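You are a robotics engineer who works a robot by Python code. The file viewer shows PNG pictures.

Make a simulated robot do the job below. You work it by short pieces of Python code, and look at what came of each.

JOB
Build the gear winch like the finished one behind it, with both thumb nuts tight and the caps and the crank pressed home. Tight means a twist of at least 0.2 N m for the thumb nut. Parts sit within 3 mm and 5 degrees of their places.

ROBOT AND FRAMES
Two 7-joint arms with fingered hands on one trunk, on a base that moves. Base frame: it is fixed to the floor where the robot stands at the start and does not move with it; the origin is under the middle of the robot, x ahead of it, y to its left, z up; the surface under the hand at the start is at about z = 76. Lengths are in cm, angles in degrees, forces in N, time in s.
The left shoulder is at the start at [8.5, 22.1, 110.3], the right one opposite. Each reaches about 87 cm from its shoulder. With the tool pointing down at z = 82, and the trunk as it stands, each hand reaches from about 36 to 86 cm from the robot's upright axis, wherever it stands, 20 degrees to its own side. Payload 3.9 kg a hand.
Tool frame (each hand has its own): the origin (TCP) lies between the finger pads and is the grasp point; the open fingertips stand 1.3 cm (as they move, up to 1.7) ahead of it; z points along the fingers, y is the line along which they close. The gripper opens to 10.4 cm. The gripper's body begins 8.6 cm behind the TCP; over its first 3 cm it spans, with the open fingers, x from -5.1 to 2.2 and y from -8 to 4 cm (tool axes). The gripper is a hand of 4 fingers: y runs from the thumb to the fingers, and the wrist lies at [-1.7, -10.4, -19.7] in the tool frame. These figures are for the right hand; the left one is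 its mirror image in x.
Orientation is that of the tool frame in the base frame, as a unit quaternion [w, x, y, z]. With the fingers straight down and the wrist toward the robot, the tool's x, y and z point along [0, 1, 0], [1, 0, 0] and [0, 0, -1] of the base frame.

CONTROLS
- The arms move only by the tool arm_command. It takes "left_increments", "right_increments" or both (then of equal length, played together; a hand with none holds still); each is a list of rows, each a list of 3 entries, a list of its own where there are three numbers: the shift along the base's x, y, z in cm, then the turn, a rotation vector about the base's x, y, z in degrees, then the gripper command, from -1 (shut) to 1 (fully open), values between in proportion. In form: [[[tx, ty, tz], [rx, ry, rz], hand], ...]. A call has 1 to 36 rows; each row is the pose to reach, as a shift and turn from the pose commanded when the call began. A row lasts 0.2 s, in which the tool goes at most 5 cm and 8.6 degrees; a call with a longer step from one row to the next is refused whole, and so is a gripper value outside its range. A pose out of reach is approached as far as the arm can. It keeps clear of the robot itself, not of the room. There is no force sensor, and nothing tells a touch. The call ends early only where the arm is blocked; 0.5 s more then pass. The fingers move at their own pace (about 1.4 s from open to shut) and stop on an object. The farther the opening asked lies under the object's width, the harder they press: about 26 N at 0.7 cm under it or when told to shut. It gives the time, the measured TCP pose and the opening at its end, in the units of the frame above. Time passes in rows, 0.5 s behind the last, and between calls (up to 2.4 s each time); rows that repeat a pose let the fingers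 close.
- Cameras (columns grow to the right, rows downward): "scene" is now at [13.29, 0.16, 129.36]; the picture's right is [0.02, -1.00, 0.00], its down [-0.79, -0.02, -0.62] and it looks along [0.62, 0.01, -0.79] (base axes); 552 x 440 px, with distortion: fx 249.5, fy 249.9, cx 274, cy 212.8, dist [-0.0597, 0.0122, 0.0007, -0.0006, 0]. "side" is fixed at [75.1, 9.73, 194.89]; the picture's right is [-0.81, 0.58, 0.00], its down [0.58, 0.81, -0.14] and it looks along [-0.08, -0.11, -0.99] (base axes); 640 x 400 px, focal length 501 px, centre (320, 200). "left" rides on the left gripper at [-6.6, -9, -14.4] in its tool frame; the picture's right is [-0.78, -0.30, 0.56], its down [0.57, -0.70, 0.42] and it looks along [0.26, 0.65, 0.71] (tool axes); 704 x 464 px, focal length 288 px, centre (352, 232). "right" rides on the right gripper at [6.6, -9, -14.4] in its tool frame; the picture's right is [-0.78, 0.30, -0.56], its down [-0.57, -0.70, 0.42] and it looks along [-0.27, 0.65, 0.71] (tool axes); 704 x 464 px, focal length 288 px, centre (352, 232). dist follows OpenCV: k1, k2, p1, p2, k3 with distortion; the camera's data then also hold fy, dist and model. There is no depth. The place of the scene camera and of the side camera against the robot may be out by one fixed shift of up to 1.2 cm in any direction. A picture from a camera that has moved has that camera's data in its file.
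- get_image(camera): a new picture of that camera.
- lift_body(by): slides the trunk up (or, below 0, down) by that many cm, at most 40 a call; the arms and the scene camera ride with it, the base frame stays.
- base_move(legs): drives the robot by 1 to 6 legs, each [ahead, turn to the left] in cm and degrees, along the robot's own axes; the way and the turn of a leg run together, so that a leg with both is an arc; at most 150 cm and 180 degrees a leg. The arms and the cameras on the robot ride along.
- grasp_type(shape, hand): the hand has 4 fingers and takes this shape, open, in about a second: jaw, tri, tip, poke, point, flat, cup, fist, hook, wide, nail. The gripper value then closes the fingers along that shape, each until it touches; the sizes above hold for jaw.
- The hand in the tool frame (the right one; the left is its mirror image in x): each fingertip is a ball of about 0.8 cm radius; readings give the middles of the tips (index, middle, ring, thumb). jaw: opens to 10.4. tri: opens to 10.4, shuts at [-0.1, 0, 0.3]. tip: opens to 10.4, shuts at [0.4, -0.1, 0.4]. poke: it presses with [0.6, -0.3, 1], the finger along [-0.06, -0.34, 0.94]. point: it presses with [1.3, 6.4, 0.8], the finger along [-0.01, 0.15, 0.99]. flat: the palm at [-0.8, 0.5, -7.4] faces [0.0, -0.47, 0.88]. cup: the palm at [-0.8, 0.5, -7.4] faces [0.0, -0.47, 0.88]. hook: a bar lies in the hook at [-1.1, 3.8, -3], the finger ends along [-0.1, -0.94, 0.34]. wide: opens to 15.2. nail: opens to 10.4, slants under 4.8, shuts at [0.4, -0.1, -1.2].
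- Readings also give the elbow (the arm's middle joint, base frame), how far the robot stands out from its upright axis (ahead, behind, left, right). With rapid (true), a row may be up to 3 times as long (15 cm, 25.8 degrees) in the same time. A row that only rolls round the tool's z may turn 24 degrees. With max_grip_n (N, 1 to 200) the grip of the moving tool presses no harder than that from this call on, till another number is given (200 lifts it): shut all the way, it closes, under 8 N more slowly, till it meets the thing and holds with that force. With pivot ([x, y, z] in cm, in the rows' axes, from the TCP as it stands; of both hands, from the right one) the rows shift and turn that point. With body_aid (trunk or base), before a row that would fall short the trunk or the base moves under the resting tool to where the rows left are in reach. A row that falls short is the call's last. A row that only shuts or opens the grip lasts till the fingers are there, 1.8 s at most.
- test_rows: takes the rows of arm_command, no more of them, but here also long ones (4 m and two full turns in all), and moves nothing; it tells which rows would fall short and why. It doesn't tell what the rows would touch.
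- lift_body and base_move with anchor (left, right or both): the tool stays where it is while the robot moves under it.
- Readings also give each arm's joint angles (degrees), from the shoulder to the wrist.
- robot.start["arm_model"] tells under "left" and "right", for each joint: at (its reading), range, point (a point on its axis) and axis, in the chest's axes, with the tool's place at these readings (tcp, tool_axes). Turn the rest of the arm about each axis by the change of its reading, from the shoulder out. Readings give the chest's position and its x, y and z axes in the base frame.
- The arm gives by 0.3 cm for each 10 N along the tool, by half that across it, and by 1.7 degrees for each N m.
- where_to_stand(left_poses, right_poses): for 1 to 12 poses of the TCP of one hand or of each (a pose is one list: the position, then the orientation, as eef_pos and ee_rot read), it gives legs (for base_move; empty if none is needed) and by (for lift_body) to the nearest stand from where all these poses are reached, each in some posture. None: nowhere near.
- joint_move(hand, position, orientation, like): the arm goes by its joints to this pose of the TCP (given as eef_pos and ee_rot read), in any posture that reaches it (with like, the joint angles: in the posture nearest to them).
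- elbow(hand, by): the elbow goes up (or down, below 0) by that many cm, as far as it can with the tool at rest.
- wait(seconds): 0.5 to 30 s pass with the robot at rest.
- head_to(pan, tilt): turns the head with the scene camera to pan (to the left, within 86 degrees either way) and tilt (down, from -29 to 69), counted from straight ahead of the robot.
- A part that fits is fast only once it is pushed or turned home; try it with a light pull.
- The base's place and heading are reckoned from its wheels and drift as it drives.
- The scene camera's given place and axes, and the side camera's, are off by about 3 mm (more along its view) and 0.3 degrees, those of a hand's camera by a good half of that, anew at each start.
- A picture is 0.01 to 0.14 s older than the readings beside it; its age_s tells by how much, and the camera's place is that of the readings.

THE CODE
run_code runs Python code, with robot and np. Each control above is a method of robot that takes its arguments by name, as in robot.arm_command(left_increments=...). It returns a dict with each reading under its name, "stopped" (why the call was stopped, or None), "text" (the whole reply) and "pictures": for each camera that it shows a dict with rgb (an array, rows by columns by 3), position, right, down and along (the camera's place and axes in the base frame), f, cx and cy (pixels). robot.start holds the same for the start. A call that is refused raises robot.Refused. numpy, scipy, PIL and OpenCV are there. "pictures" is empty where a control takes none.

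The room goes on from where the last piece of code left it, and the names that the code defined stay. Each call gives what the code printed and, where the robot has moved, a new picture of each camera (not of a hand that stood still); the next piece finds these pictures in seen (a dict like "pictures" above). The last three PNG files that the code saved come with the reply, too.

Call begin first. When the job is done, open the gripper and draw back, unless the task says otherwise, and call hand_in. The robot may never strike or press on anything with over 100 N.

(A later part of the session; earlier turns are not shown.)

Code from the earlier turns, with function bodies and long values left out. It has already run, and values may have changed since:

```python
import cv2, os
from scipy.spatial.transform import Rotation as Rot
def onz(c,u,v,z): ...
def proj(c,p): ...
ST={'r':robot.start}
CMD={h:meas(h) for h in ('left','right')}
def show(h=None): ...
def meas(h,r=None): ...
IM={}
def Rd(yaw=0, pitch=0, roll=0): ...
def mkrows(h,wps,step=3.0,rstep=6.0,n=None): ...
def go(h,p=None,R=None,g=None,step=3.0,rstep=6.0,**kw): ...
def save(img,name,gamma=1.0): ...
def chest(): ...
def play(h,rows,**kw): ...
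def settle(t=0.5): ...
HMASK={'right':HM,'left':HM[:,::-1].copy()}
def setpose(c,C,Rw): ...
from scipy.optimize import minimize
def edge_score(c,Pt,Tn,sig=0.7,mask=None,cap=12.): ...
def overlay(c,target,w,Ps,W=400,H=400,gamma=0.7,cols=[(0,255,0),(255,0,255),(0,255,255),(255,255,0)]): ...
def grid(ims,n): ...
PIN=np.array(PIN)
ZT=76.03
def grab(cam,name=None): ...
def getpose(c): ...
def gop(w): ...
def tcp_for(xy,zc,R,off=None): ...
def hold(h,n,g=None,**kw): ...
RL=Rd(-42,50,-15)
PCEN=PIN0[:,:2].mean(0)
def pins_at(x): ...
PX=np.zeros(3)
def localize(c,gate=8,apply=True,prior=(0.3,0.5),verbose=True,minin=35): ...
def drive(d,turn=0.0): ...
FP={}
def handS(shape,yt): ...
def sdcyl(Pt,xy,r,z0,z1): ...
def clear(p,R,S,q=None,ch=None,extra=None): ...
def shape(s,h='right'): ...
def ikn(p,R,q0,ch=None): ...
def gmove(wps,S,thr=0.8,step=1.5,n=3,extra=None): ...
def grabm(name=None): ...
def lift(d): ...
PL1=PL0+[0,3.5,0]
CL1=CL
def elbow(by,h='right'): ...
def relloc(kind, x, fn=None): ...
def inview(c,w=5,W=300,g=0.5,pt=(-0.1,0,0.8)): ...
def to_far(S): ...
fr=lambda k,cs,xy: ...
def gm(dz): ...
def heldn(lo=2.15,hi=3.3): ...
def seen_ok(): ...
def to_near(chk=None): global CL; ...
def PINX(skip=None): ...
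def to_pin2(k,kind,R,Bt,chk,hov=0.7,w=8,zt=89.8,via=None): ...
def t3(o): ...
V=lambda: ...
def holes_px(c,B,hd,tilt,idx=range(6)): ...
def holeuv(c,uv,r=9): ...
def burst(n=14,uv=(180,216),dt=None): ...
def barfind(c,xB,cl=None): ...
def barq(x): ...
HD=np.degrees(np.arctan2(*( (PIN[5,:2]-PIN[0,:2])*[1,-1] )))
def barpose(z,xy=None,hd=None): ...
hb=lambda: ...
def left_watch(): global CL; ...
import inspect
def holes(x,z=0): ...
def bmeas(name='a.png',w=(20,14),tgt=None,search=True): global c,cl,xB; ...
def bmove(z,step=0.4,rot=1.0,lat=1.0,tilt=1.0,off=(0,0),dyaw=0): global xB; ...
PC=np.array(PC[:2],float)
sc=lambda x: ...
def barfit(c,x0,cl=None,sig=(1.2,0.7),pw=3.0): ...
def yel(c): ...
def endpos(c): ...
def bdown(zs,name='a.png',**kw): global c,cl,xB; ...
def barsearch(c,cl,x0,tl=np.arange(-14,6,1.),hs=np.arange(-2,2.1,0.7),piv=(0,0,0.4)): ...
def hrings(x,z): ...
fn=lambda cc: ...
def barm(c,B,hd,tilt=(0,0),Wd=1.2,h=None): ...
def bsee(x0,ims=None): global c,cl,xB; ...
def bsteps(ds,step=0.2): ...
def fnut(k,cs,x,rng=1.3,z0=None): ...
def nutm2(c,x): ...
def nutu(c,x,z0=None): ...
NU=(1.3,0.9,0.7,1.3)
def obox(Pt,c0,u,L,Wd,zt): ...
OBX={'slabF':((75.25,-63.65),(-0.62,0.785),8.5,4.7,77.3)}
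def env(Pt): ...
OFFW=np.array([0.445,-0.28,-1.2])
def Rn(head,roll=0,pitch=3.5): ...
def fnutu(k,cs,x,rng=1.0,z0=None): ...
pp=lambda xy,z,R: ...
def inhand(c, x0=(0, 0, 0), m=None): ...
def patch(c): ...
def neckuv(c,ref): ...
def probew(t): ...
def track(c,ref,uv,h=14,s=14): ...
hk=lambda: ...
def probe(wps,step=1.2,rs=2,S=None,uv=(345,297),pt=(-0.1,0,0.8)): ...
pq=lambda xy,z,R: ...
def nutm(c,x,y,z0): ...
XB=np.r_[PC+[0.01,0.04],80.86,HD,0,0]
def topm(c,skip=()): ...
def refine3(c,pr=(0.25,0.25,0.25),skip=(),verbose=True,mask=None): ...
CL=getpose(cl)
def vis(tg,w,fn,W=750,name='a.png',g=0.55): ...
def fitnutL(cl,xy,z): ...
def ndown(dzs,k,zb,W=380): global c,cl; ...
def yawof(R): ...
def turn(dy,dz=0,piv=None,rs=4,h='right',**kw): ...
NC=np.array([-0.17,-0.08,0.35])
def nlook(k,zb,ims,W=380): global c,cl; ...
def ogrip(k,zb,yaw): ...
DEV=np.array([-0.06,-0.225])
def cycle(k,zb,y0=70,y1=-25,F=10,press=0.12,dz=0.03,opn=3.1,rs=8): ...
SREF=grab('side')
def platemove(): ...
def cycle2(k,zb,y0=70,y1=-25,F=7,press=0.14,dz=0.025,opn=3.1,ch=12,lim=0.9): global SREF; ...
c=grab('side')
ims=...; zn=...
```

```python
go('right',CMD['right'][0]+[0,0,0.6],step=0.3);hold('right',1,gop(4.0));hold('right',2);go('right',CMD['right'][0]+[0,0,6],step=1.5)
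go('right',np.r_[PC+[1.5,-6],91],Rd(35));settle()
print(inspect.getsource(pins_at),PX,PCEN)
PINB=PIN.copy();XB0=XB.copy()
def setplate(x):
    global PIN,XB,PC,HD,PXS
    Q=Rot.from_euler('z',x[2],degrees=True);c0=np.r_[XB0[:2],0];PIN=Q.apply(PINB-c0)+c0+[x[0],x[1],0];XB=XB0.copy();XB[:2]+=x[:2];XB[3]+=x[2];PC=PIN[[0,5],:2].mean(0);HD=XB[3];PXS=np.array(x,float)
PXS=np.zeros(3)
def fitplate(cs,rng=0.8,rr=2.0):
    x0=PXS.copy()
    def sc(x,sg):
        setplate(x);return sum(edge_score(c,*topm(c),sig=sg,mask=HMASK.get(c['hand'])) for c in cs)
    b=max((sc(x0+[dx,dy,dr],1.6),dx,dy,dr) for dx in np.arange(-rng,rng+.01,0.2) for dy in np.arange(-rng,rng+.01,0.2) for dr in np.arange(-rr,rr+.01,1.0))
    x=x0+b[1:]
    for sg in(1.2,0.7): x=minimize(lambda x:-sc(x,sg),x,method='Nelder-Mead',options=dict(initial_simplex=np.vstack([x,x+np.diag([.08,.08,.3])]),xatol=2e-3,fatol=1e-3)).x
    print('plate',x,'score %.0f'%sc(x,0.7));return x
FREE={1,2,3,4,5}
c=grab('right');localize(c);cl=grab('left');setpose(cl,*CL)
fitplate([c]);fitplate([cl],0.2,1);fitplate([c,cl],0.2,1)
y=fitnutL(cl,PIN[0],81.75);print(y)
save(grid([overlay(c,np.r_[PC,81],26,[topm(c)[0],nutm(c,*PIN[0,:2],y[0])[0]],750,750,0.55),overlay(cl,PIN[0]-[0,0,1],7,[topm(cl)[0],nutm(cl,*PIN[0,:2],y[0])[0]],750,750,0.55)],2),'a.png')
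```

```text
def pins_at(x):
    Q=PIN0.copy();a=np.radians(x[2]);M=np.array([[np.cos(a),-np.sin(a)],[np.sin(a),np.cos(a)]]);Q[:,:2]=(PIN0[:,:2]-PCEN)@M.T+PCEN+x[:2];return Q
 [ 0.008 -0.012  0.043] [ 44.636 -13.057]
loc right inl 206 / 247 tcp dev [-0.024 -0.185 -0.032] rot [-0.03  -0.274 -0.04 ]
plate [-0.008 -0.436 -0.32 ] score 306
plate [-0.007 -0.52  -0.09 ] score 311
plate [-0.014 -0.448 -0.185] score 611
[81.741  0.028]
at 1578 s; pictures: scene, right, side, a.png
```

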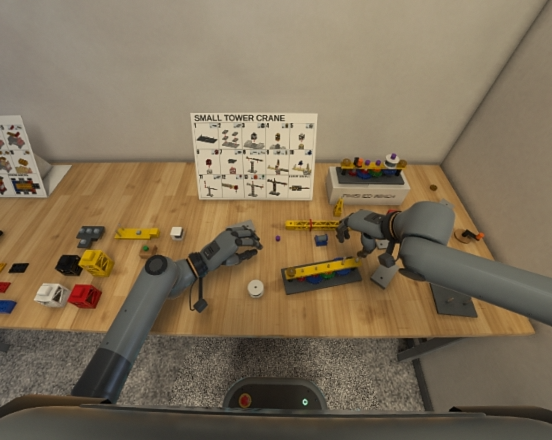

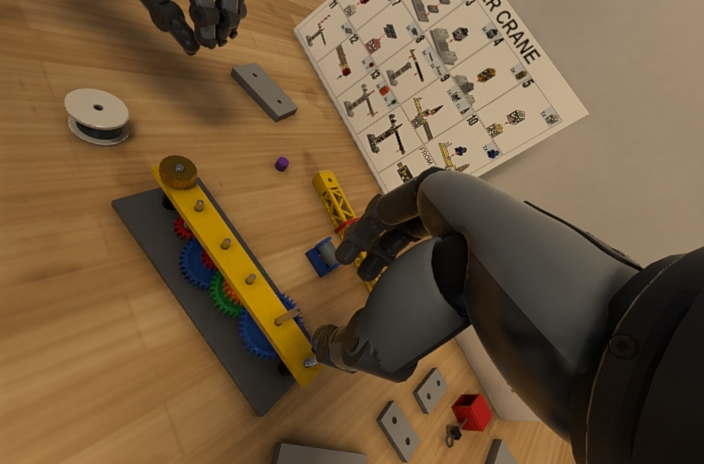

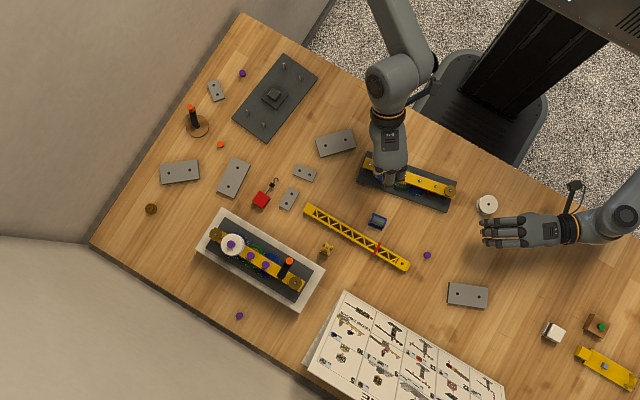

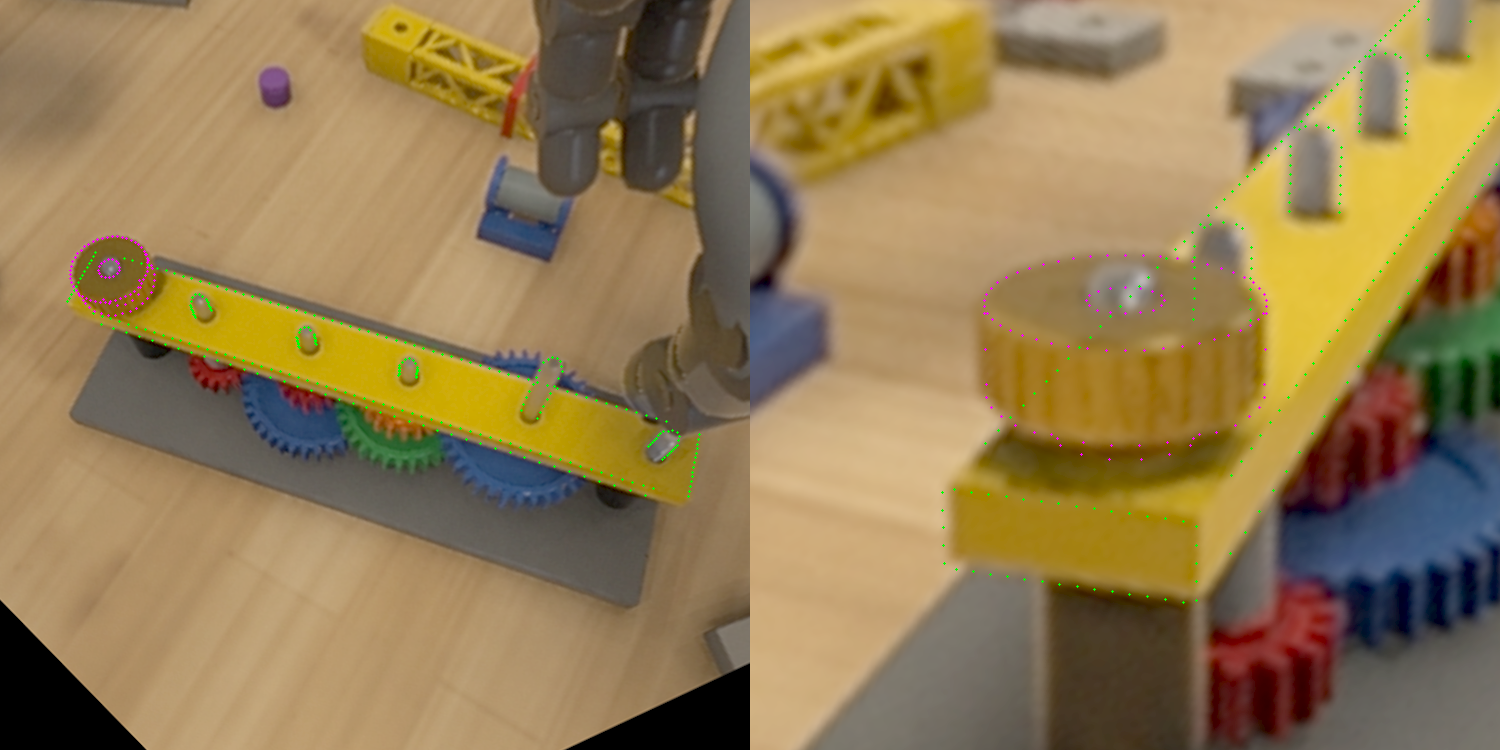

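```python
go('right',[40,-20,100],Rd(20),step=3)
def rect(c,a0,a1,l0,l1,z,s=18):
    aa,ll=np.meshgrid(np.arange(a1,a0,-1/s),np.arange(l1,l0,-1/s),indexing='ij');m=proj(c,np.c_[aa.ravel(),ll.ravel(),np.full(aa.size,z)]).reshape(*aa.shape,2).astype(np.float32)
    im=cv2.remap(c['rgb'],m[...,0],m[...,1],cv2.INTER_CUBIC);im=(255*(im/255.)**0.7).astype(np.uint8)
    for a in range(int(np.ceil(a0/5))*5,int(a1)+1,5): v=int((a1-a)*s);cv2.line(im,(0,v),(im.shape[1],v),(0,255,255),1);cv2.putText(im,str(a),(2,v-2),0,0.5,(0,0,255),1)
    for l in range(int(np.ceil(l0/5))*5,int(l1)+1,5): u=int((l1-l)*s);cv2.line(im,(u,0),(u,im.shape[0]),(0,255,255),1);cv2.putText(im,str(l),(u+2,14),0,0.5,(0,0,255),1)
    return im
SS_=IM.get('x');save(rect(SREF,27,72,-75,12,77.0),'a.png')
```

```text
STOPPED None ["right hand out of reach, approached as far as the arm can: row 4 (row 4: the arm would meet the robot's body; short by 1.5 cm and 2.0 degrees)", "right joints allow a turn about the tool's z of: [0.0, -230.0]"]
Traceback (most recent call last):
  File "code266", line 1, in <module>
    go('right',[40,-20,100],Rd(20),step=3)
    ~~^^^^^^^^^^^^^^^^^^^^^^^^^^^^^^^^^^^^
  File "code5", line 47, in go
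    return play(h,mkrows(h,[(p,R,g)],step,rstep),**kw)
  File "code10", line 12, in play
    print('STOPPED',r['stopped'],nt); CMD[h]=meas(h); raise RuntimeError('stopped')
                                                      ^^^^^^^^^^^^^^^^^^^^^^^^^^^^^
RuntimeError: stopped
at 1582 s; pictures: scene, right, side
```

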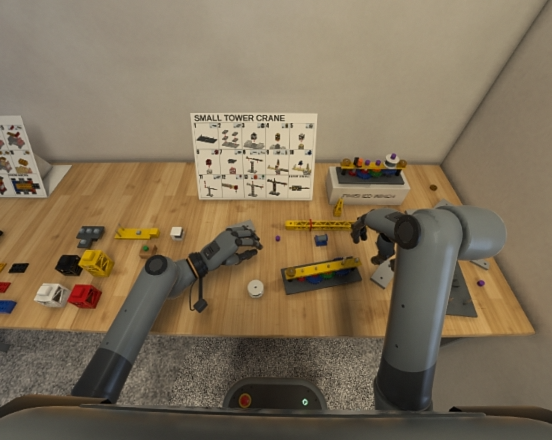

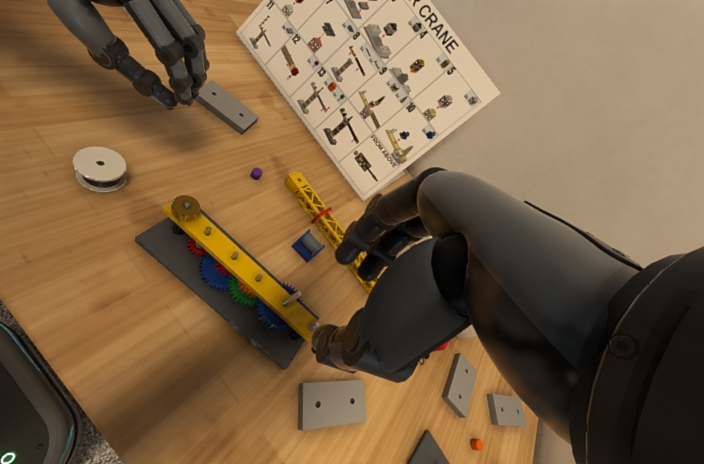

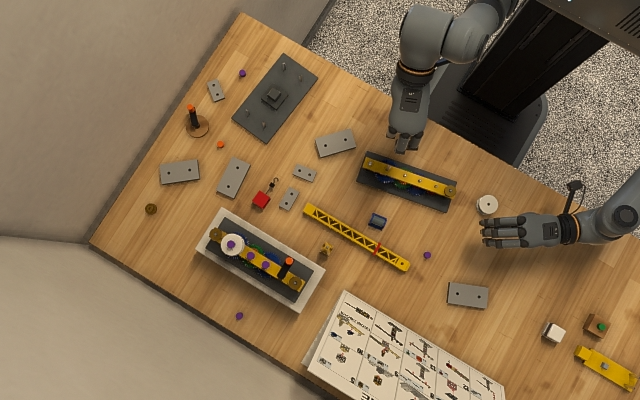

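```python
show('right');print(chest()[0])
def rect(c,a0,a1,l0,l1,z,s=18):
    aa,ll=np.meshgrid(np.arange(a1,a0,-1/s),np.arange(l1,l0,-1/s),indexing='ij');m=proj(c,np.c_[aa.ravel(),ll.ravel(),np.full(aa.size,z)]).reshape(*aa.shape,2).astype(np.float32)
    im=cv2.remap(c['rgb'],m[...,0],m[...,1],cv2.INTER_CUBIC);im=(255*(im/255.)**0.7).astype(np.uint8)
    for a in range(int(np.ceil(a0/5))*5,int(a1)+1,5): v=int((a1-a)*s);cv2.line(im,(0,v),(im.shape[1],v),(0,255,255),1);cv2.putText(im,str(a),(2,v-2),0,0.5,(0,0,255),1)
    for l in range(int(np.ceil(l0/5))*5,int(l1)+1,5): u=int((l1-l)*s);cv2.line(im,(u,0),(u,im.shape[0]),(0,255,255),1);cv2.putText(im,str(l),(u+2,14),0,0.5,(0,0,255),1)
    return im
save(rect(SREF,27,72,-75,12,77.0),'a.png')
c=grabm();localize(c);print([onz(c,u,v,77.2).round(1) for u,v in((303,383),(365,379),(365,423),(303,430))])
```

```text
right pos [ 41.149 -20.326  98.73 ] dev [0. 0. 0.] drot [0. 0. 0.] open 4.16 elbow [12.67, -14.38, 97.36] j [-9.2, -7.9, -9.0, 143.8, 3.6, -101.0, -19.0]
[  0.293  -0.224 126.02 ]
loc right inl 225 / 288 tcp dev [-0.336  0.24  -0.067] rot [-0.115  0.093 -0.086]
[array([ 43.5, -28.2,  77.2]), array([ 50.4, -34.5,  77.2]), array([ 46.6, -37.8,  77.2]), array([ 40.4, -31.8,  77.2])]
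at 1582 s; pictures: a.png
```

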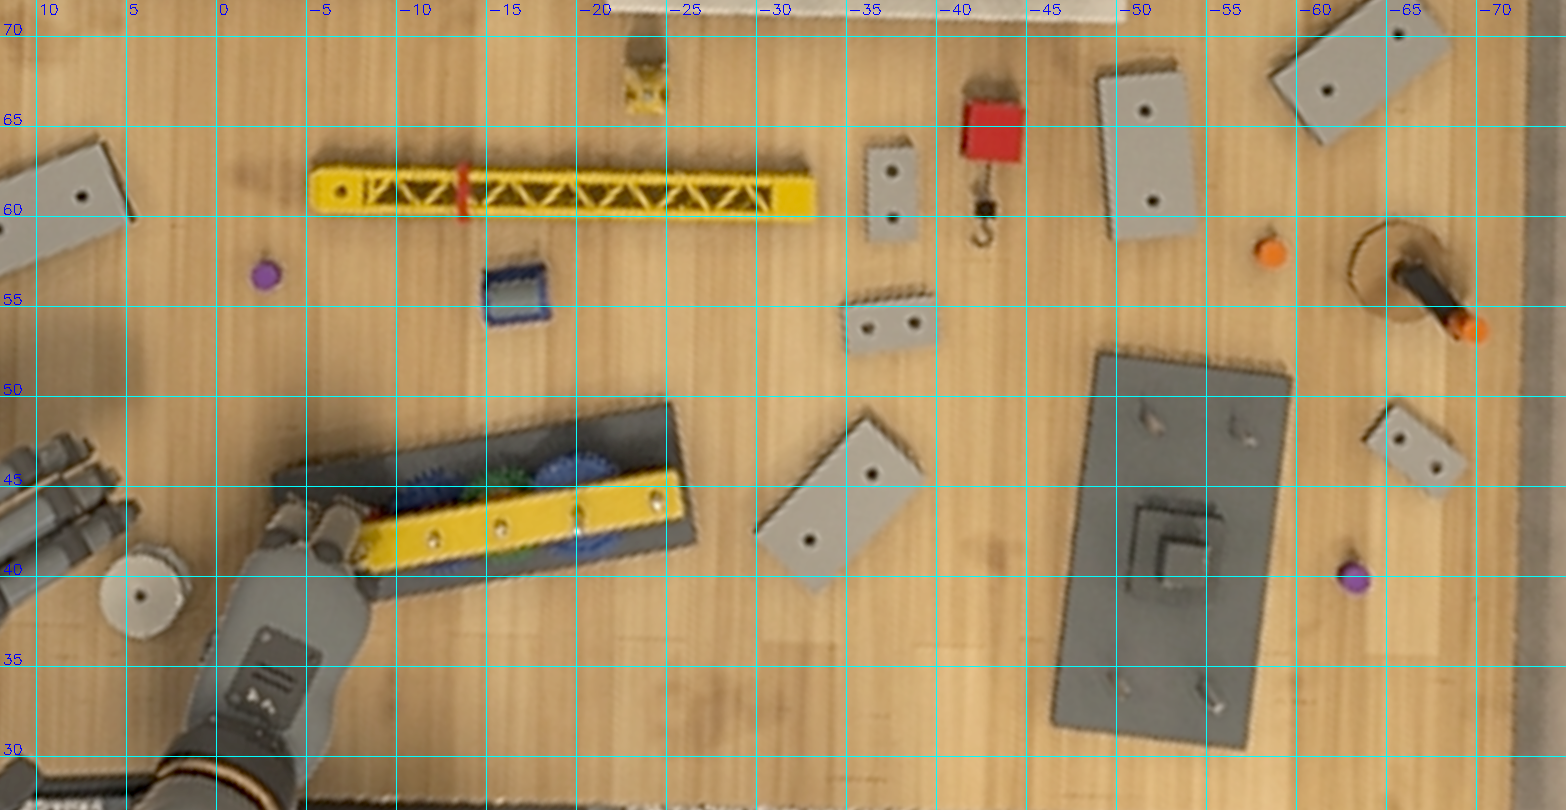

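```python
go('right',[52,-35,96],Rd(0),step=2.5);show('right')
OBX.update({'slabA':((43.5,-28.2),(6.6,-6.3),9.2,-4.8,77.3),'slabB':((53.3,-33.2),(0.1,-1),5.4,3.3,77.0),'slabC':((59.5,-34.4),(0,-1),3.1,5.6,77.0),'cbase':((53.6,-47.3),(-1,0.11),21,11,77.2),'bluew':((55,-13.2),(0,-1),3.9,3.5,79.3),'trolley':((59,-39.7),(0,-1),3.5,8.5,79.3),'slabD':((59.6,-47.8),(0,-1),5.2,9.6,77.3)})
env2=env
MINE={}
def env(Pt):
    o=env2(Pt);u=np.array([np.sin(np.radians(HD)),-np.cos(np.radians(HD))]);v=np.array([-u[1],u[0]])
    o['plate']=obox(Pt,PC-11.8*u-4.1*v,u,23.6,8.2,77.25);o['mybar']=obox(Pt,PC-11.1*u-1.2*v,u,22,2.4,81.65)
    o['mygears']=np.min([sdcyl(Pt,PIN[k,:2],r,76,z) for k,r,z in((2,2.8,78.6),(3,2.5,79.8),(3,1.6,80.8),(4,2.8,80.8))],0)
    o['cpins']=np.min([sdcyl(Pt,q,0.8,76,81.5) for q in((49.5,-50.5),(49,-55.5),(35,-48.5),(34.5,-53.7))]+[sdcyl(Pt,(42.3,-51.7),3.5,76,79.5)],0)
    for k in range(6): o['pin%d'%k]=sdcyl(Pt,PIN[k,:2],0.3,81,PIN[k,2])
    for k,v in MINE.items(): o[k]=sdcyl(Pt,*v)
    return o
MINE['nut0']=(PIN[0,:2],1.3,81.6,83.1);MINE['drumT']=((40.17,5.22),2.2,76,78.9)
def tabclear(p,R,S,skip=12): 
    A=p+R.apply(S[:,:3]);h=A[:,2]-S[:,3]-ZT;far=np.linalg.norm(S[:,:3]-OFFW,axis=1)>3.3;i=np.where(far)[0][h[far].argmin()];return round(h[i],2),int(i)
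SN=handS('nail',2.5);q0=ST['r']['right_joint angles']
def farS(S,d=3.3): return S[np.linalg.norm(S[:,:3]-OFFW,axis=1)>d]
for hd in(11,-10,30):
  for lam in(-60,-70,-80):
    R=Rn(hd,lam);p=tcp_for(PIN[5],82.6,R,OFFW);q,e=ikn(p,R,q0);print(hd,lam,'e%.2f'%e,q.round(),clear(p,R,farS(SN),q),tabclear(p,R,SN))
print()
for xy in([55,-28],[55,-25]):
 for hd in(11,40,70,90):
  for lam in(35,45,55):
    R=Rn(hd,lam);p=tcp_for(xy,ZT+1.2,R,OFFW);q,e=ikn(p,R,q0);o=clear(p,R,SN,q);print(xy,hd,lam,'e%.2f'%e,q.round(),'%.1f %s %d'%o,tabclear(p,R,SN))
```

```text
right pos [ 52.134 -34.721  96.01 ] dev [0.134 0.279 0.01 ] drot [-0.247  0.386  0.107] open 4.16 elbow [24.0, -22.53, 98.59] j [4.5, 14.6, 7.3, 119.8, 16.0, -88.3, 1.2]
11 -60 e0.00 [ -1.  -5.  26.  98.  55. -85.  -2.] (np.float64(1.3489705907517147), 'mybar', np.int64(31)) (np.float64(3.34), 25)
11 -70 e0.00 [  2.  -5.  31.  92.  61. -89.  -2.] (np.float64(1.1180275960263693), 'mybar', np.int64(31)) (np.float64(2.56), 25)
11 -80 e0.00 [  5.  -4.  36.  84.  67. -93.  -1.] (np.float64(0.9320096336336157), 'mybar', np.int64(31)) (np.float64(1.83), 36)
-10 -60 e0.00 [-11. -15.  23. 109.  46. -69.   6.] (np.float64(1.1900843779594084), 'mybar', np.int64(32)) (np.float64(3.34), 25)
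-10 -70 e0.00 [ -8. -15.  29. 105.  56. -73.   5.] (np.float64(0.8979889009428061), 'mybar', np.int64(32)) (np.float64(2.56), 25)
-10 -80 e0.00 [ -5. -15.  35.  99.  65. -77.   3.] (np.float64(0.5604835874434371), 'slabA', np.int64(33)) (np.float64(1.83), 36)
30 -60 e0.00 [  8.   3.  26.  85.  58. -98. -12.] (np.float64(1.0703329632141751), 'mybar', np.int64(31)) (np.float64(3.34), 25)
30 -70 e0.00 [  12.    3.   30.   77.   63. -102.  -10.] (np.float64(0.8122181175389536), 'mybar', np.int64(31)) (np.float64(2.56), 25)
30 -80 e0.00 [  16.    5.   34.   67.   66. -106.   -9.] (np.float64(0.6207435599644786), 'mybar', np.int64(31)) (np.float64(1.83), 36)

[55, -28] 11 35 e0.00 [  0.  16. -27.  82. -45. -52.  42.] -1.1 pin3 65 (np.float64(0.9), 7)
[55, -28] 11 45 e0.00 [  4.  21. -37.  78. -51. -59.  51.] -2.2 mybar 65 (np.float64(0.75), 7)
[55, -28] 11 55 e0.00 [  9.  23. -45.  72. -55. -66.  55.] -2.9 mygears 65 (np.float64(-0.04), 65)
[55, -28] 40 35 e0.00 [ -8.   8. -11.  91. -13. -26. -19.] 1.3 pin5 52 (np.float64(0.9), 7)
[55, -28] 40 45 e0.00 [-10.  -5.  -3.  88. -25. -15. -29.] -0.2 pin5 52 (np.float64(0.75), 7)
[55, -28] 40 55 e0.00 [-10. -17.   6.  85. -21.  -3. -52.] -1.2 pin5 52 (np.float64(-0.04), 65)
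[55, -28] 70 35 e0.01 [ -5.  24. -10.  96.  53. -34. -78.] 1.7 slabB 7 (np.float64(0.9), 7)
[55, -28] 70 45 e0.00 [ -3.  42. -34.  90.  13.  -2. -27.] 1.0 mybar 50 (np.float64(0.75), 7)
[55, -28] 70 55 e0.00 [ -7.  33. -27.  86.   3.   7. -33.] -0.1 mybar 49 (np.float64(-0.04), 65)
[55, -28] 90 35 e0.01 [   3.   11.   11.   87.   63.  -66. -112.] 1.2 slabB 7 (np.float64(0.9), 7)
[55, -28] 90 45 e0.01 [   1.    6.   16.   88.   67.  -64. -126.] 1.0 mybar 48 (np.float64(0.75), 7)
[55, -28] 90 55 e0.01 [   1.    1.   22.   86.   72.  -65. -141.] 0.2 mybar 48 (np.float64(-0.04), 65)
[55, -25] 11 35 e0.00 [  2.  16. -31.  81. -46. -55.  45.] -1.3 pin2 65 (np.float64(0.9), 7)
[55, -25] 11 45 e0.00 [  6.  19. -40.  76. -51. -63.  51.] -2.8 mybar 65 (np.float64(0.75), 7)
[55, -25] 11 55 e0.00 [ 10.  21. -47.  70. -55. -70.  55.] -2.8 mybar 65 (np.float64(-0.04), 65)
[55, -25] 40 35 e0.00 [ -8.   4. -13.  91. -19. -26. -15.] 0.1 pin5 53 (np.float64(0.9), 7)
[55, -25] 40 45 e0.01 [-10. -11.  -3.  87. -31. -14. -29.] -0.6 pin5 53 (np.float64(0.75), 7)
[55, -25] 40 55 e0.03 [-10. -23.   7.  84. -28.  -1. -51.] -1.1 mybar 52 (np.float64(-0.04), 65)
[55, -25] 70 35 e0.01 [ -2.  37. -28.  96.  40. -20. -50.] 1.3 pin5 51 (np.float64(0.9), 7)
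[55, -25] 70 45 e0.00 [ -4.  37. -32.  92.  13.  -5. -31.] -0.0 pin5 51 (np.float64(0.75), 7)
[55, -25] 70 55 e0.00 [ -8.  28. -27.  87.   1.   4. -35.] -1.2 mybar 51 (np.float64(-0.04), 65)
[55, -25] 90 35 e0.01 [   2.   10.    6.   89.   61.  -63. -109.] 1.7 mybar 50 (np.float64(0.9), 7)
[55, -25] 90 45 e0.01 [  -1.    6.   11.   90.   66.  -60. -123.] 0.4 mybar 50 (np.float64(0.75), 7)
[55, -25] 90 55 e0.01 [  -1.   -0.   18.   89.   71.  -62. -139.] -0.8 mybar 49 (np.float64(-0.04), 65)
at 1584 s; pictures: scene, right, side
```

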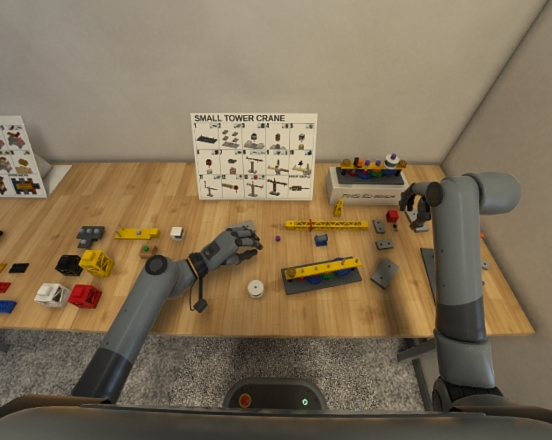

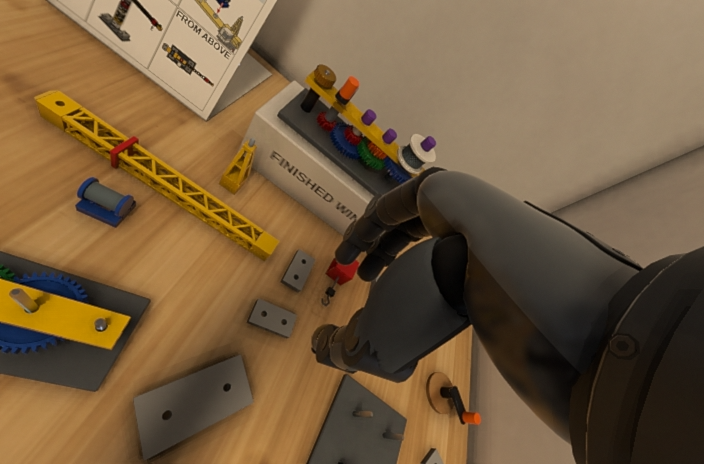

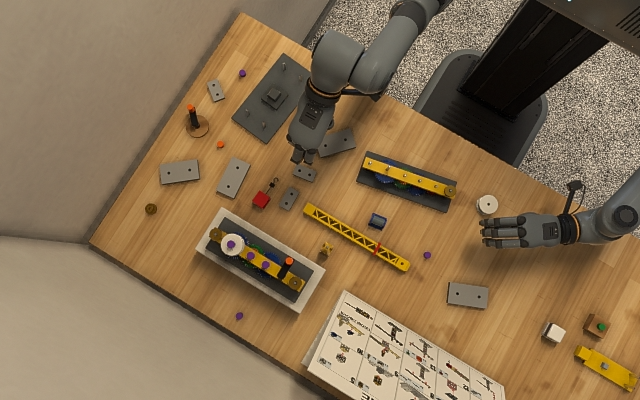

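```python
elbow(20);shape('nail');hold('right',1,gop(3.6),max_grip_n=200);hold('right',2);SN=handS('nail',2.6);R=Rn(0)
gmove([([54,-56,96.5],R)],SN,step=2.5);show('right');to_far(SN)
x=FP['nut1'][:2].copy();c,x,dz=relloc('nut',x,lambda k,cs,x:fnutu(k,cs,x,1.3));print(x,dz)
save(overlay(c,np.r_[x,ZT+1],9,[nutu(c,np.r_[x,NU])[0]],500,500,0.55),'a.png')
```

```text
right pos [ 52.206 -34.732  96.08 ] dev [0.206 0.268 0.08 ] drot [-0.282  0.228  0.107] open 4.16 elbow [30.21, -41.81, 118.19] j [2.1, 76.0, -20.4, 123.7, 41.9, -55.5, 46.9]
min clear 12.24 now (np.float64(12.14841093755213), 'rwall', np.int64(36))
right pos [ 53.789 -56.075  96.52 ] dev [-0.211 -0.075  0.02 ] drot [ 0.115  0.13  -0.076] open 3.6 elbow [28.57, -43.52, 121.56] j [-6.1, 82.1, -8.8, 99.9, 57.9, -40.9, 33.9]
drive clear (np.float64(8.066037865500915), 'mycrank', np.int64(21))
lift None [  0.262  -0.22  120.06 ]
drive None [24.9, 11.13, 24.1] [ 27.29   -0.471 120.17 ] []
left pos [69.032  7.021 90.3  ] dev [ 0.111 -0.506  0.444] drot [ 0.126 -0.891 -0.804] open 0.56 elbow [7.18, 41.4, 95.94] j [-25.9, 28.2, -8.2, 133.3, 96.1, -37.7, -60.7]
right pos [ 81.184 -56.175  90.51 ] dev [-0.049 -0.162  0.01 ] drot [-0.109  0.223 -0.007] open 3.6 elbow [53.27, -32.12, 115.7] j [-6.1, 82.6, -9.1, 100.0, 58.0, -40.7, 34.3]
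[ 82.124 -61.773] 0.010000000000019327
at 1597 s; pictures: scene, right, left, side, a.png
```

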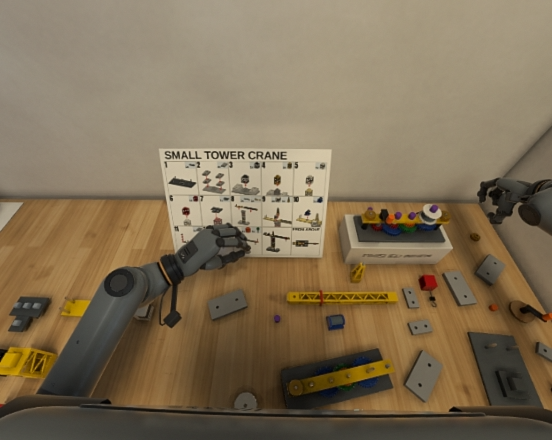

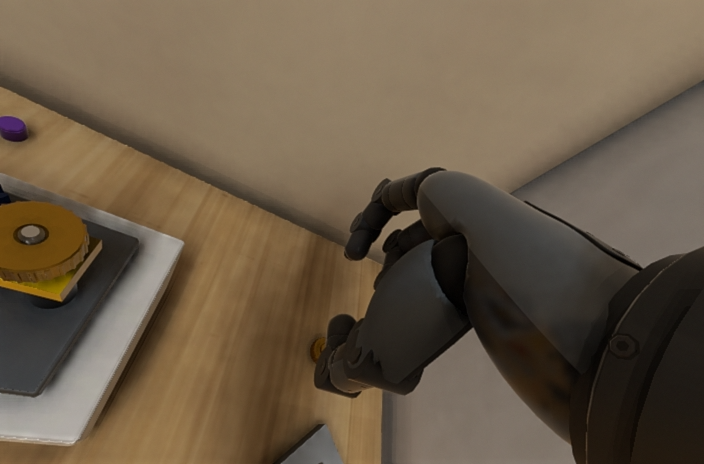

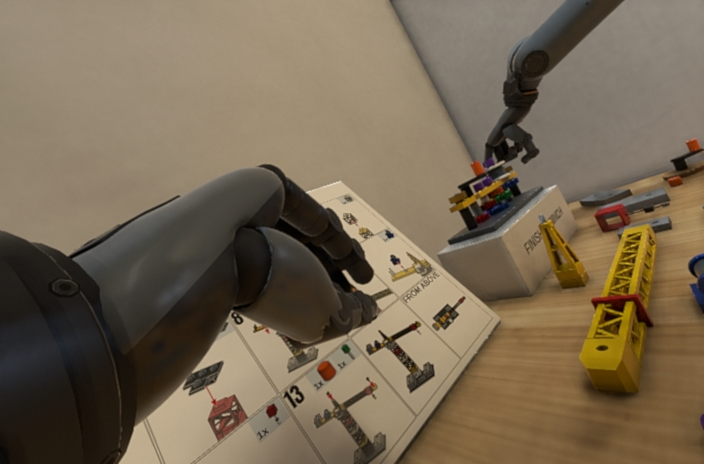

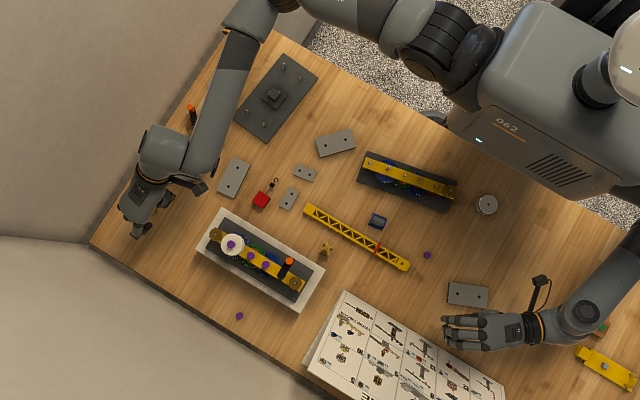

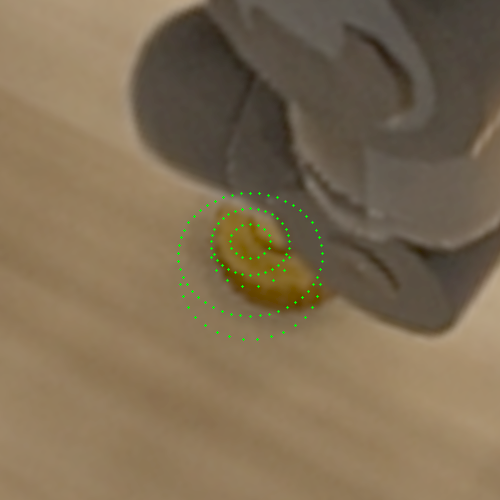

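```python
R=Rn(5);x=FP['nut1'][:2].copy();ims=[]
for z,rg in((8,1.3),(4.5,0.5),(2.6,0.4),(1.45,0.3)):
    gmove([(tcp_for(x,ZT+z,R,OFFW),R)],SN,thr=1.2,step=1.5);c,x,dz=relloc('nut',x,lambda k,cs,x:fnutu(k,cs,x,rg));print(x,dz)
    ims.append(overlay(c,np.r_[x,ZT+1],8,[nutu(c,np.r_[x,NU])[0]],400,400,0.55))
save(grid(ims,4),'a.png')
```

```text
min clear 4.99 now (np.float64(4.901793191700131), 'rwall', np.int64(36))
[ 82.043 -62.596] 0.15066816703649977
min clear 4.63 now (np.float64(4.383597658982707), 'slabF', np.int64(9))
[ 81.866 -62.472] 0.010668167036499199
min clear 3.33 now (np.float64(3.1197998559123157), 'slabF', np.int64(7))
[ 81.779 -62.573] 0.03066816703650943
min clear 2.72 now (np.float64(2.5244392020950954), 'slabF', np.int64(7))
[ 81.683 -62.617] -0.049331832963503075
at 1602 s; pictures: scene, right, side, a.png
```

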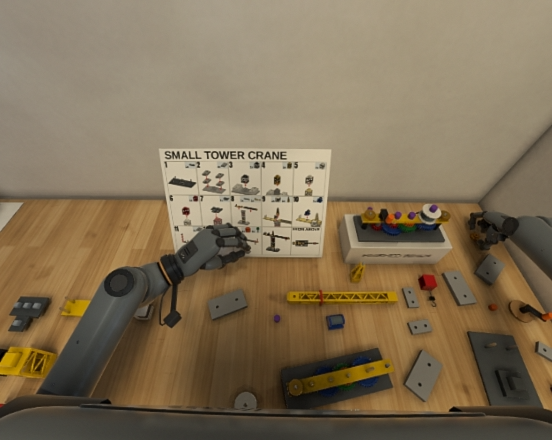

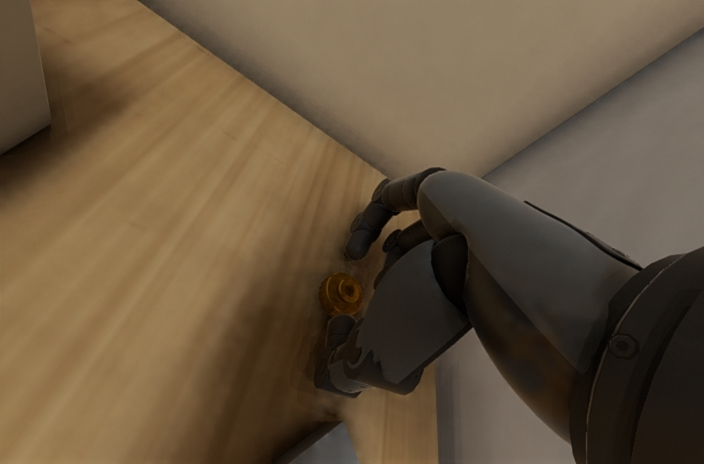

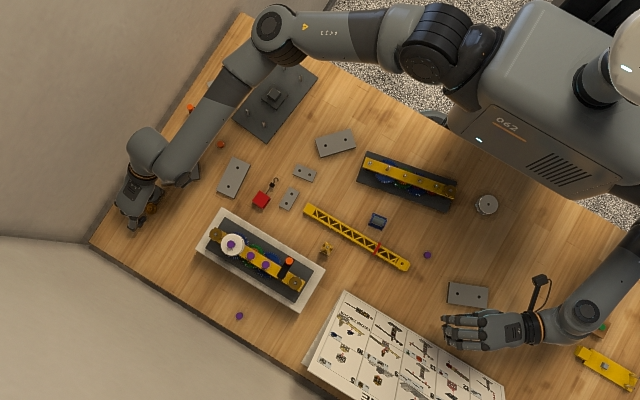

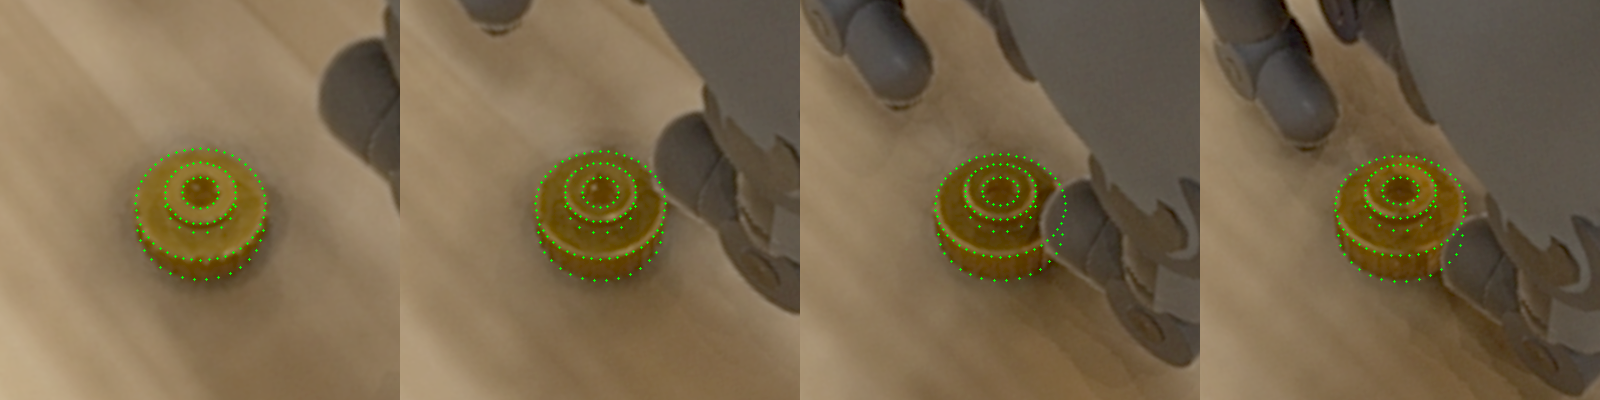

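```python
def touch2(uvs,d0=0.3,dmax=1.1,step=0.12):
    p0,R=CMD['right'];p0=p0.copy();ref=grab('right');go('right',p0-[0,0,d0],R);c=grab('right');uvs=[np.array(u) for u in uvs]
    v=[track(c,ref,tuple(u),12,12) for u in uvs];rate=np.concatenate(v)/d0;uvs=[(u+w).round().astype(int) for u,w in zip(uvs,v)];d=d0;lagsum=0
    while d<dmax:
        ref=c;d+=step;go('right',p0-[0,0,d],R);c=grab('right');v=[track(c,ref,tuple(u),12,8) for u in uvs];m=np.concatenate(v)@rate/(rate@rate);uvs=[(u+w).round().astype(int) for u,w in zip(uvs,v)]
        lagsum=max(0,lagsum+step-m);print('cmd %.2f moved %.3f lag %.2f z %.2f'%(d,m,lagsum,meas('right')[0][2]))
        if m<0.35*step and lagsum>0.12: return d,lagsum
    return d,None
go('right',tcp_for(x,ZT+1.45,R,OFFW),R)
d,lag=touch2([(48,125),(345,292)])
if lag is not None:
    go('right',CMD['right'][0]+[0,0,max(0,lag-0.1)]);hold('right',1,-1,max_grip_n=5);hold('right',4);c=grab('right');ims=[inview(c,6,400,pt=OFFW)];print(ST['r']['right_opening'],ST['r']['right_fingertips'])
    go('right',CMD['right'][0]+[0,0,0.9],step=0.45);ref=grab('right');ims.append(inview(ref,6,400,pt=OFFW));hk=lambda:heldn(3.45,4.2);hk()
    play('right',mkrows('right',[pp(x+[1,2],1.7,R),pp(x+[0,0],2,R),pp(x+[1,4],1.7,R)],1.0));hk();c=grab('right');print(neckuv(c,ref));ims.append(inview(c,6,400,pt=OFFW));save(grid(ims,3),'a.png')
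```

```text
cmd 0.42 moved 0.194 lag 0.00 z 75.87
cmd 0.54 moved 0.105 lag 0.02 z 75.75
cmd 0.66 moved 0.002 lag 0.13 z 75.73
2.01 [[0.86, 1.58, -1.07], [-1.12, -0.21, -5.48], [-2.97, -0.5, -6.3], [0.02, -2.03, -1.29]]
gap 3.71 gap 3.71 (np.float64(0.0), np.float64(0.0), 0.98)
at 1611 s; pictures: scene, right, side, a.png
```

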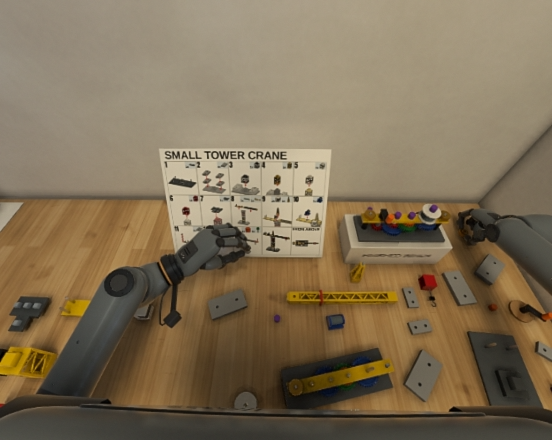

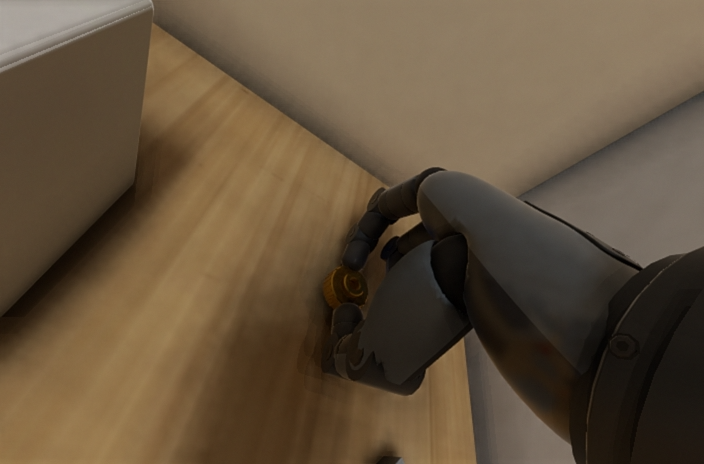

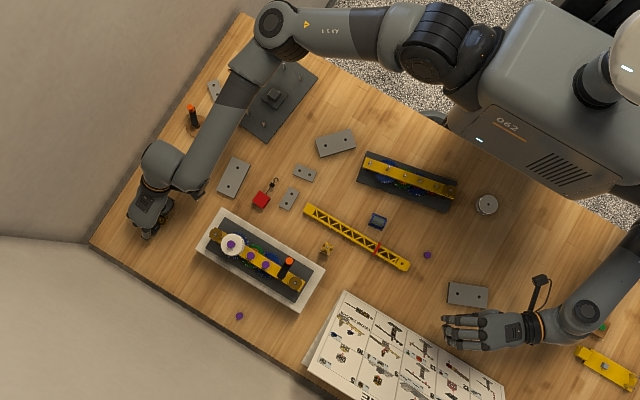

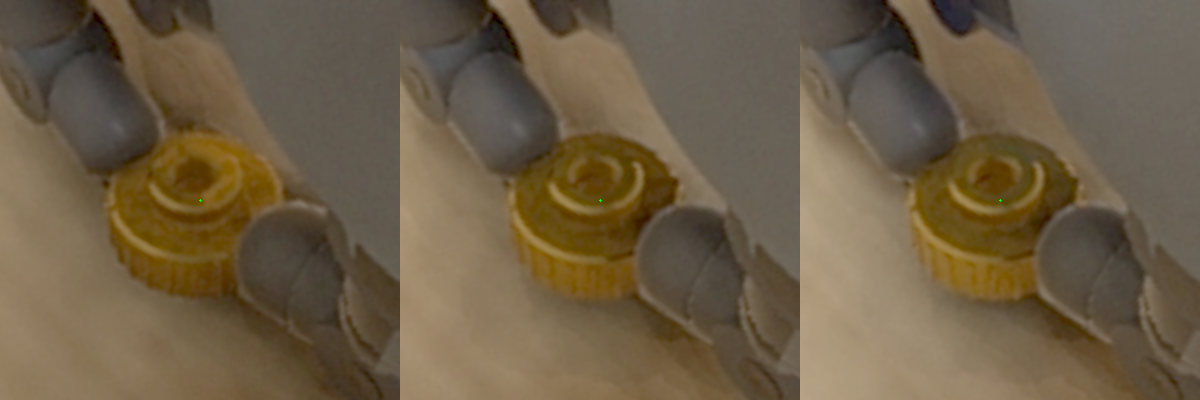

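```python
SN=handS('nail',1.9)
gmove([pp([83,-58],5,R),pp([83,-56],8,R)],SN,thr=1.5,step=1.0);hk();c=grab('right');print(neckuv(c,ref))
p,_=CMD['right'];q=ST['r']['right_joint angles'];cp,cR=chest()
m=min(clear(p+d,R,SN,q,(cp+d,cR)) for d in [np.array([-a,0,0.]) for a in np.linspace(0,28,15)]);print('drive clear',m)
def to_near(chk=None,d=-27.3):
    drive(d)
    if chk: chk()
    lift(6);return left_watch()
def left_watch():
    global CL,cl
    go('left',PL1,RL,step=2.5);settle()
    cl=grab('left');setpose(cl,*CL1);o=localize(cl,gate=16,prior=(0.6,0.8));localize(cl,gate=5,prior=(0.1,0.2))
    refine3(cl);CL=getpose(cl);CMD['left']=(PL1+CL[0]-CL1[0],RL);print(CL[0]-CL1[0]);return cl
if m[0]>1.8:
    cl=to_near(hk);hk();c=grab('right');print(neckuv(c,ref));save(grid([inview(c,6,500,pt=OFFW),overlay(cl,np.r_[PC,81],12,[topm(cl)[0]],500,500,0.55)],2),'a.png')
```

```text
min clear 4.45 now (np.float64(5.116955230588809), 'bar', np.int64(65))
gap 3.72 (np.float64(-1.0), np.float64(-0.17), 0.85)
drive clear (np.float64(1.4326020240996522), 'mycrank', np.int64(25))
at 1614 s; pictures: scene, right, side
```

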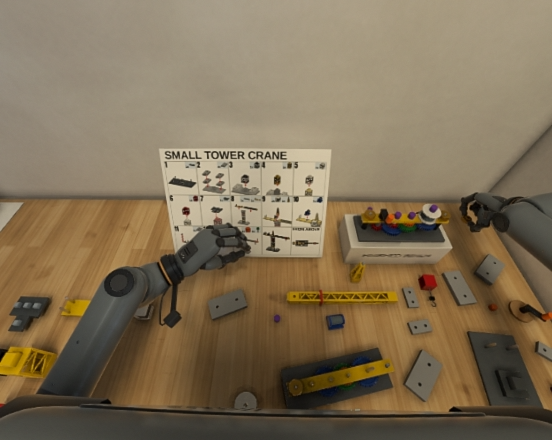

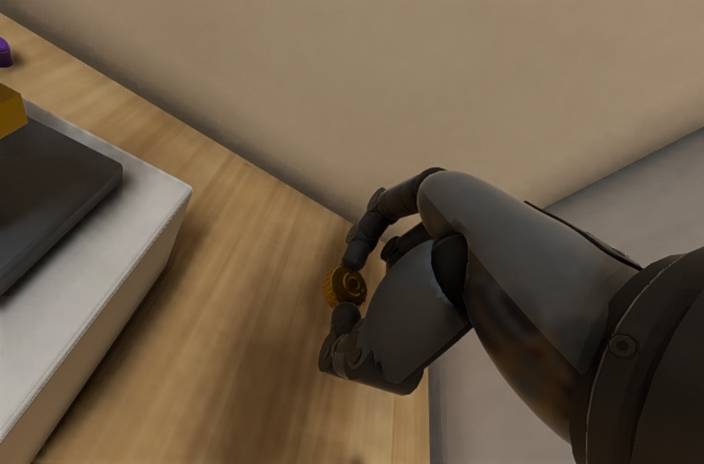

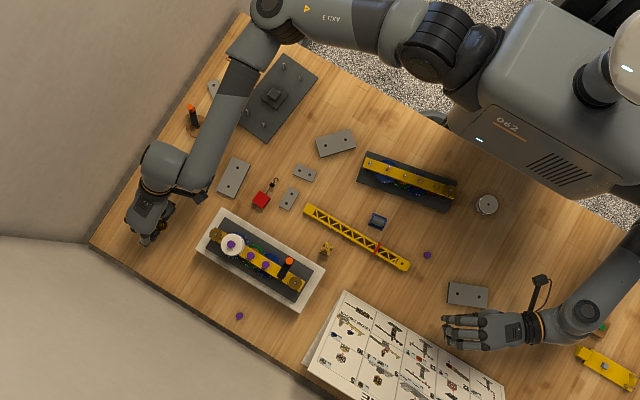

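```python
lift(2.5);hk();drive(-27.3);hk();c=grab('right');print(neckuv(c,ref));im=inview(c,6,500,pt=OFFW)
lift(3.3);hk();cl=left_watch();c=grab('right');print(neckuv(c,ref));save(grid([im,inview(c,6,500,pt=OFFW),overlay(cl,np.r_[PC,81],12,[topm(cl)[0]],500,500,0.55)],3),'a.png')
```

```text
lift None [ 27.136  -0.565 122.26 ]
gap 3.72 drive None [0.11, 0.06, 24.3] [  0.182  -0.249 122.14 ] []
left pos [41.914  7.577 92.81 ] dev [-0.002 -0.459  0.454] drot [ 0.119 -0.763 -1.033] open 0.56 elbow [-17.75, 30.29, 98.41] j [-25.9, 28.3, -8.2, 133.8, 95.6, -37.6, -59.9]
right pos [ 56.36  -56.018  85.41 ] dev [-0.215 -0.103  0.061] drot [ 0.06   0.191 -0.278] open 2.0 elbow [30.76, -40.5, 112.43] j [4.4, 71.7, -19.0, 87.5, 57.9, -36.5, 21.1]
gap 3.72 (np.float64(-0.67), np.float64(0.17), 0.84)
lift None [  0.142  -0.099 125.38 ]
gap 3.72 loc left inl 22 / 34 tcp dev [-0.447 -0.802  0.605] rot [-0.098 -0.684 -1.04 ]
loc left inl 28 / 37 tcp dev [-0.437 -0.808  0.606] rot [ 0.004  0.006 -0.014]
refine3 left [-0.111  0.268  0.148] score 309 -> 321
[-0.183 -0.232  0.447]
(np.float64(0.17), np.float64(0.83), 0.79)
at 1620 s; pictures: scene, right, left, side, a.png
```

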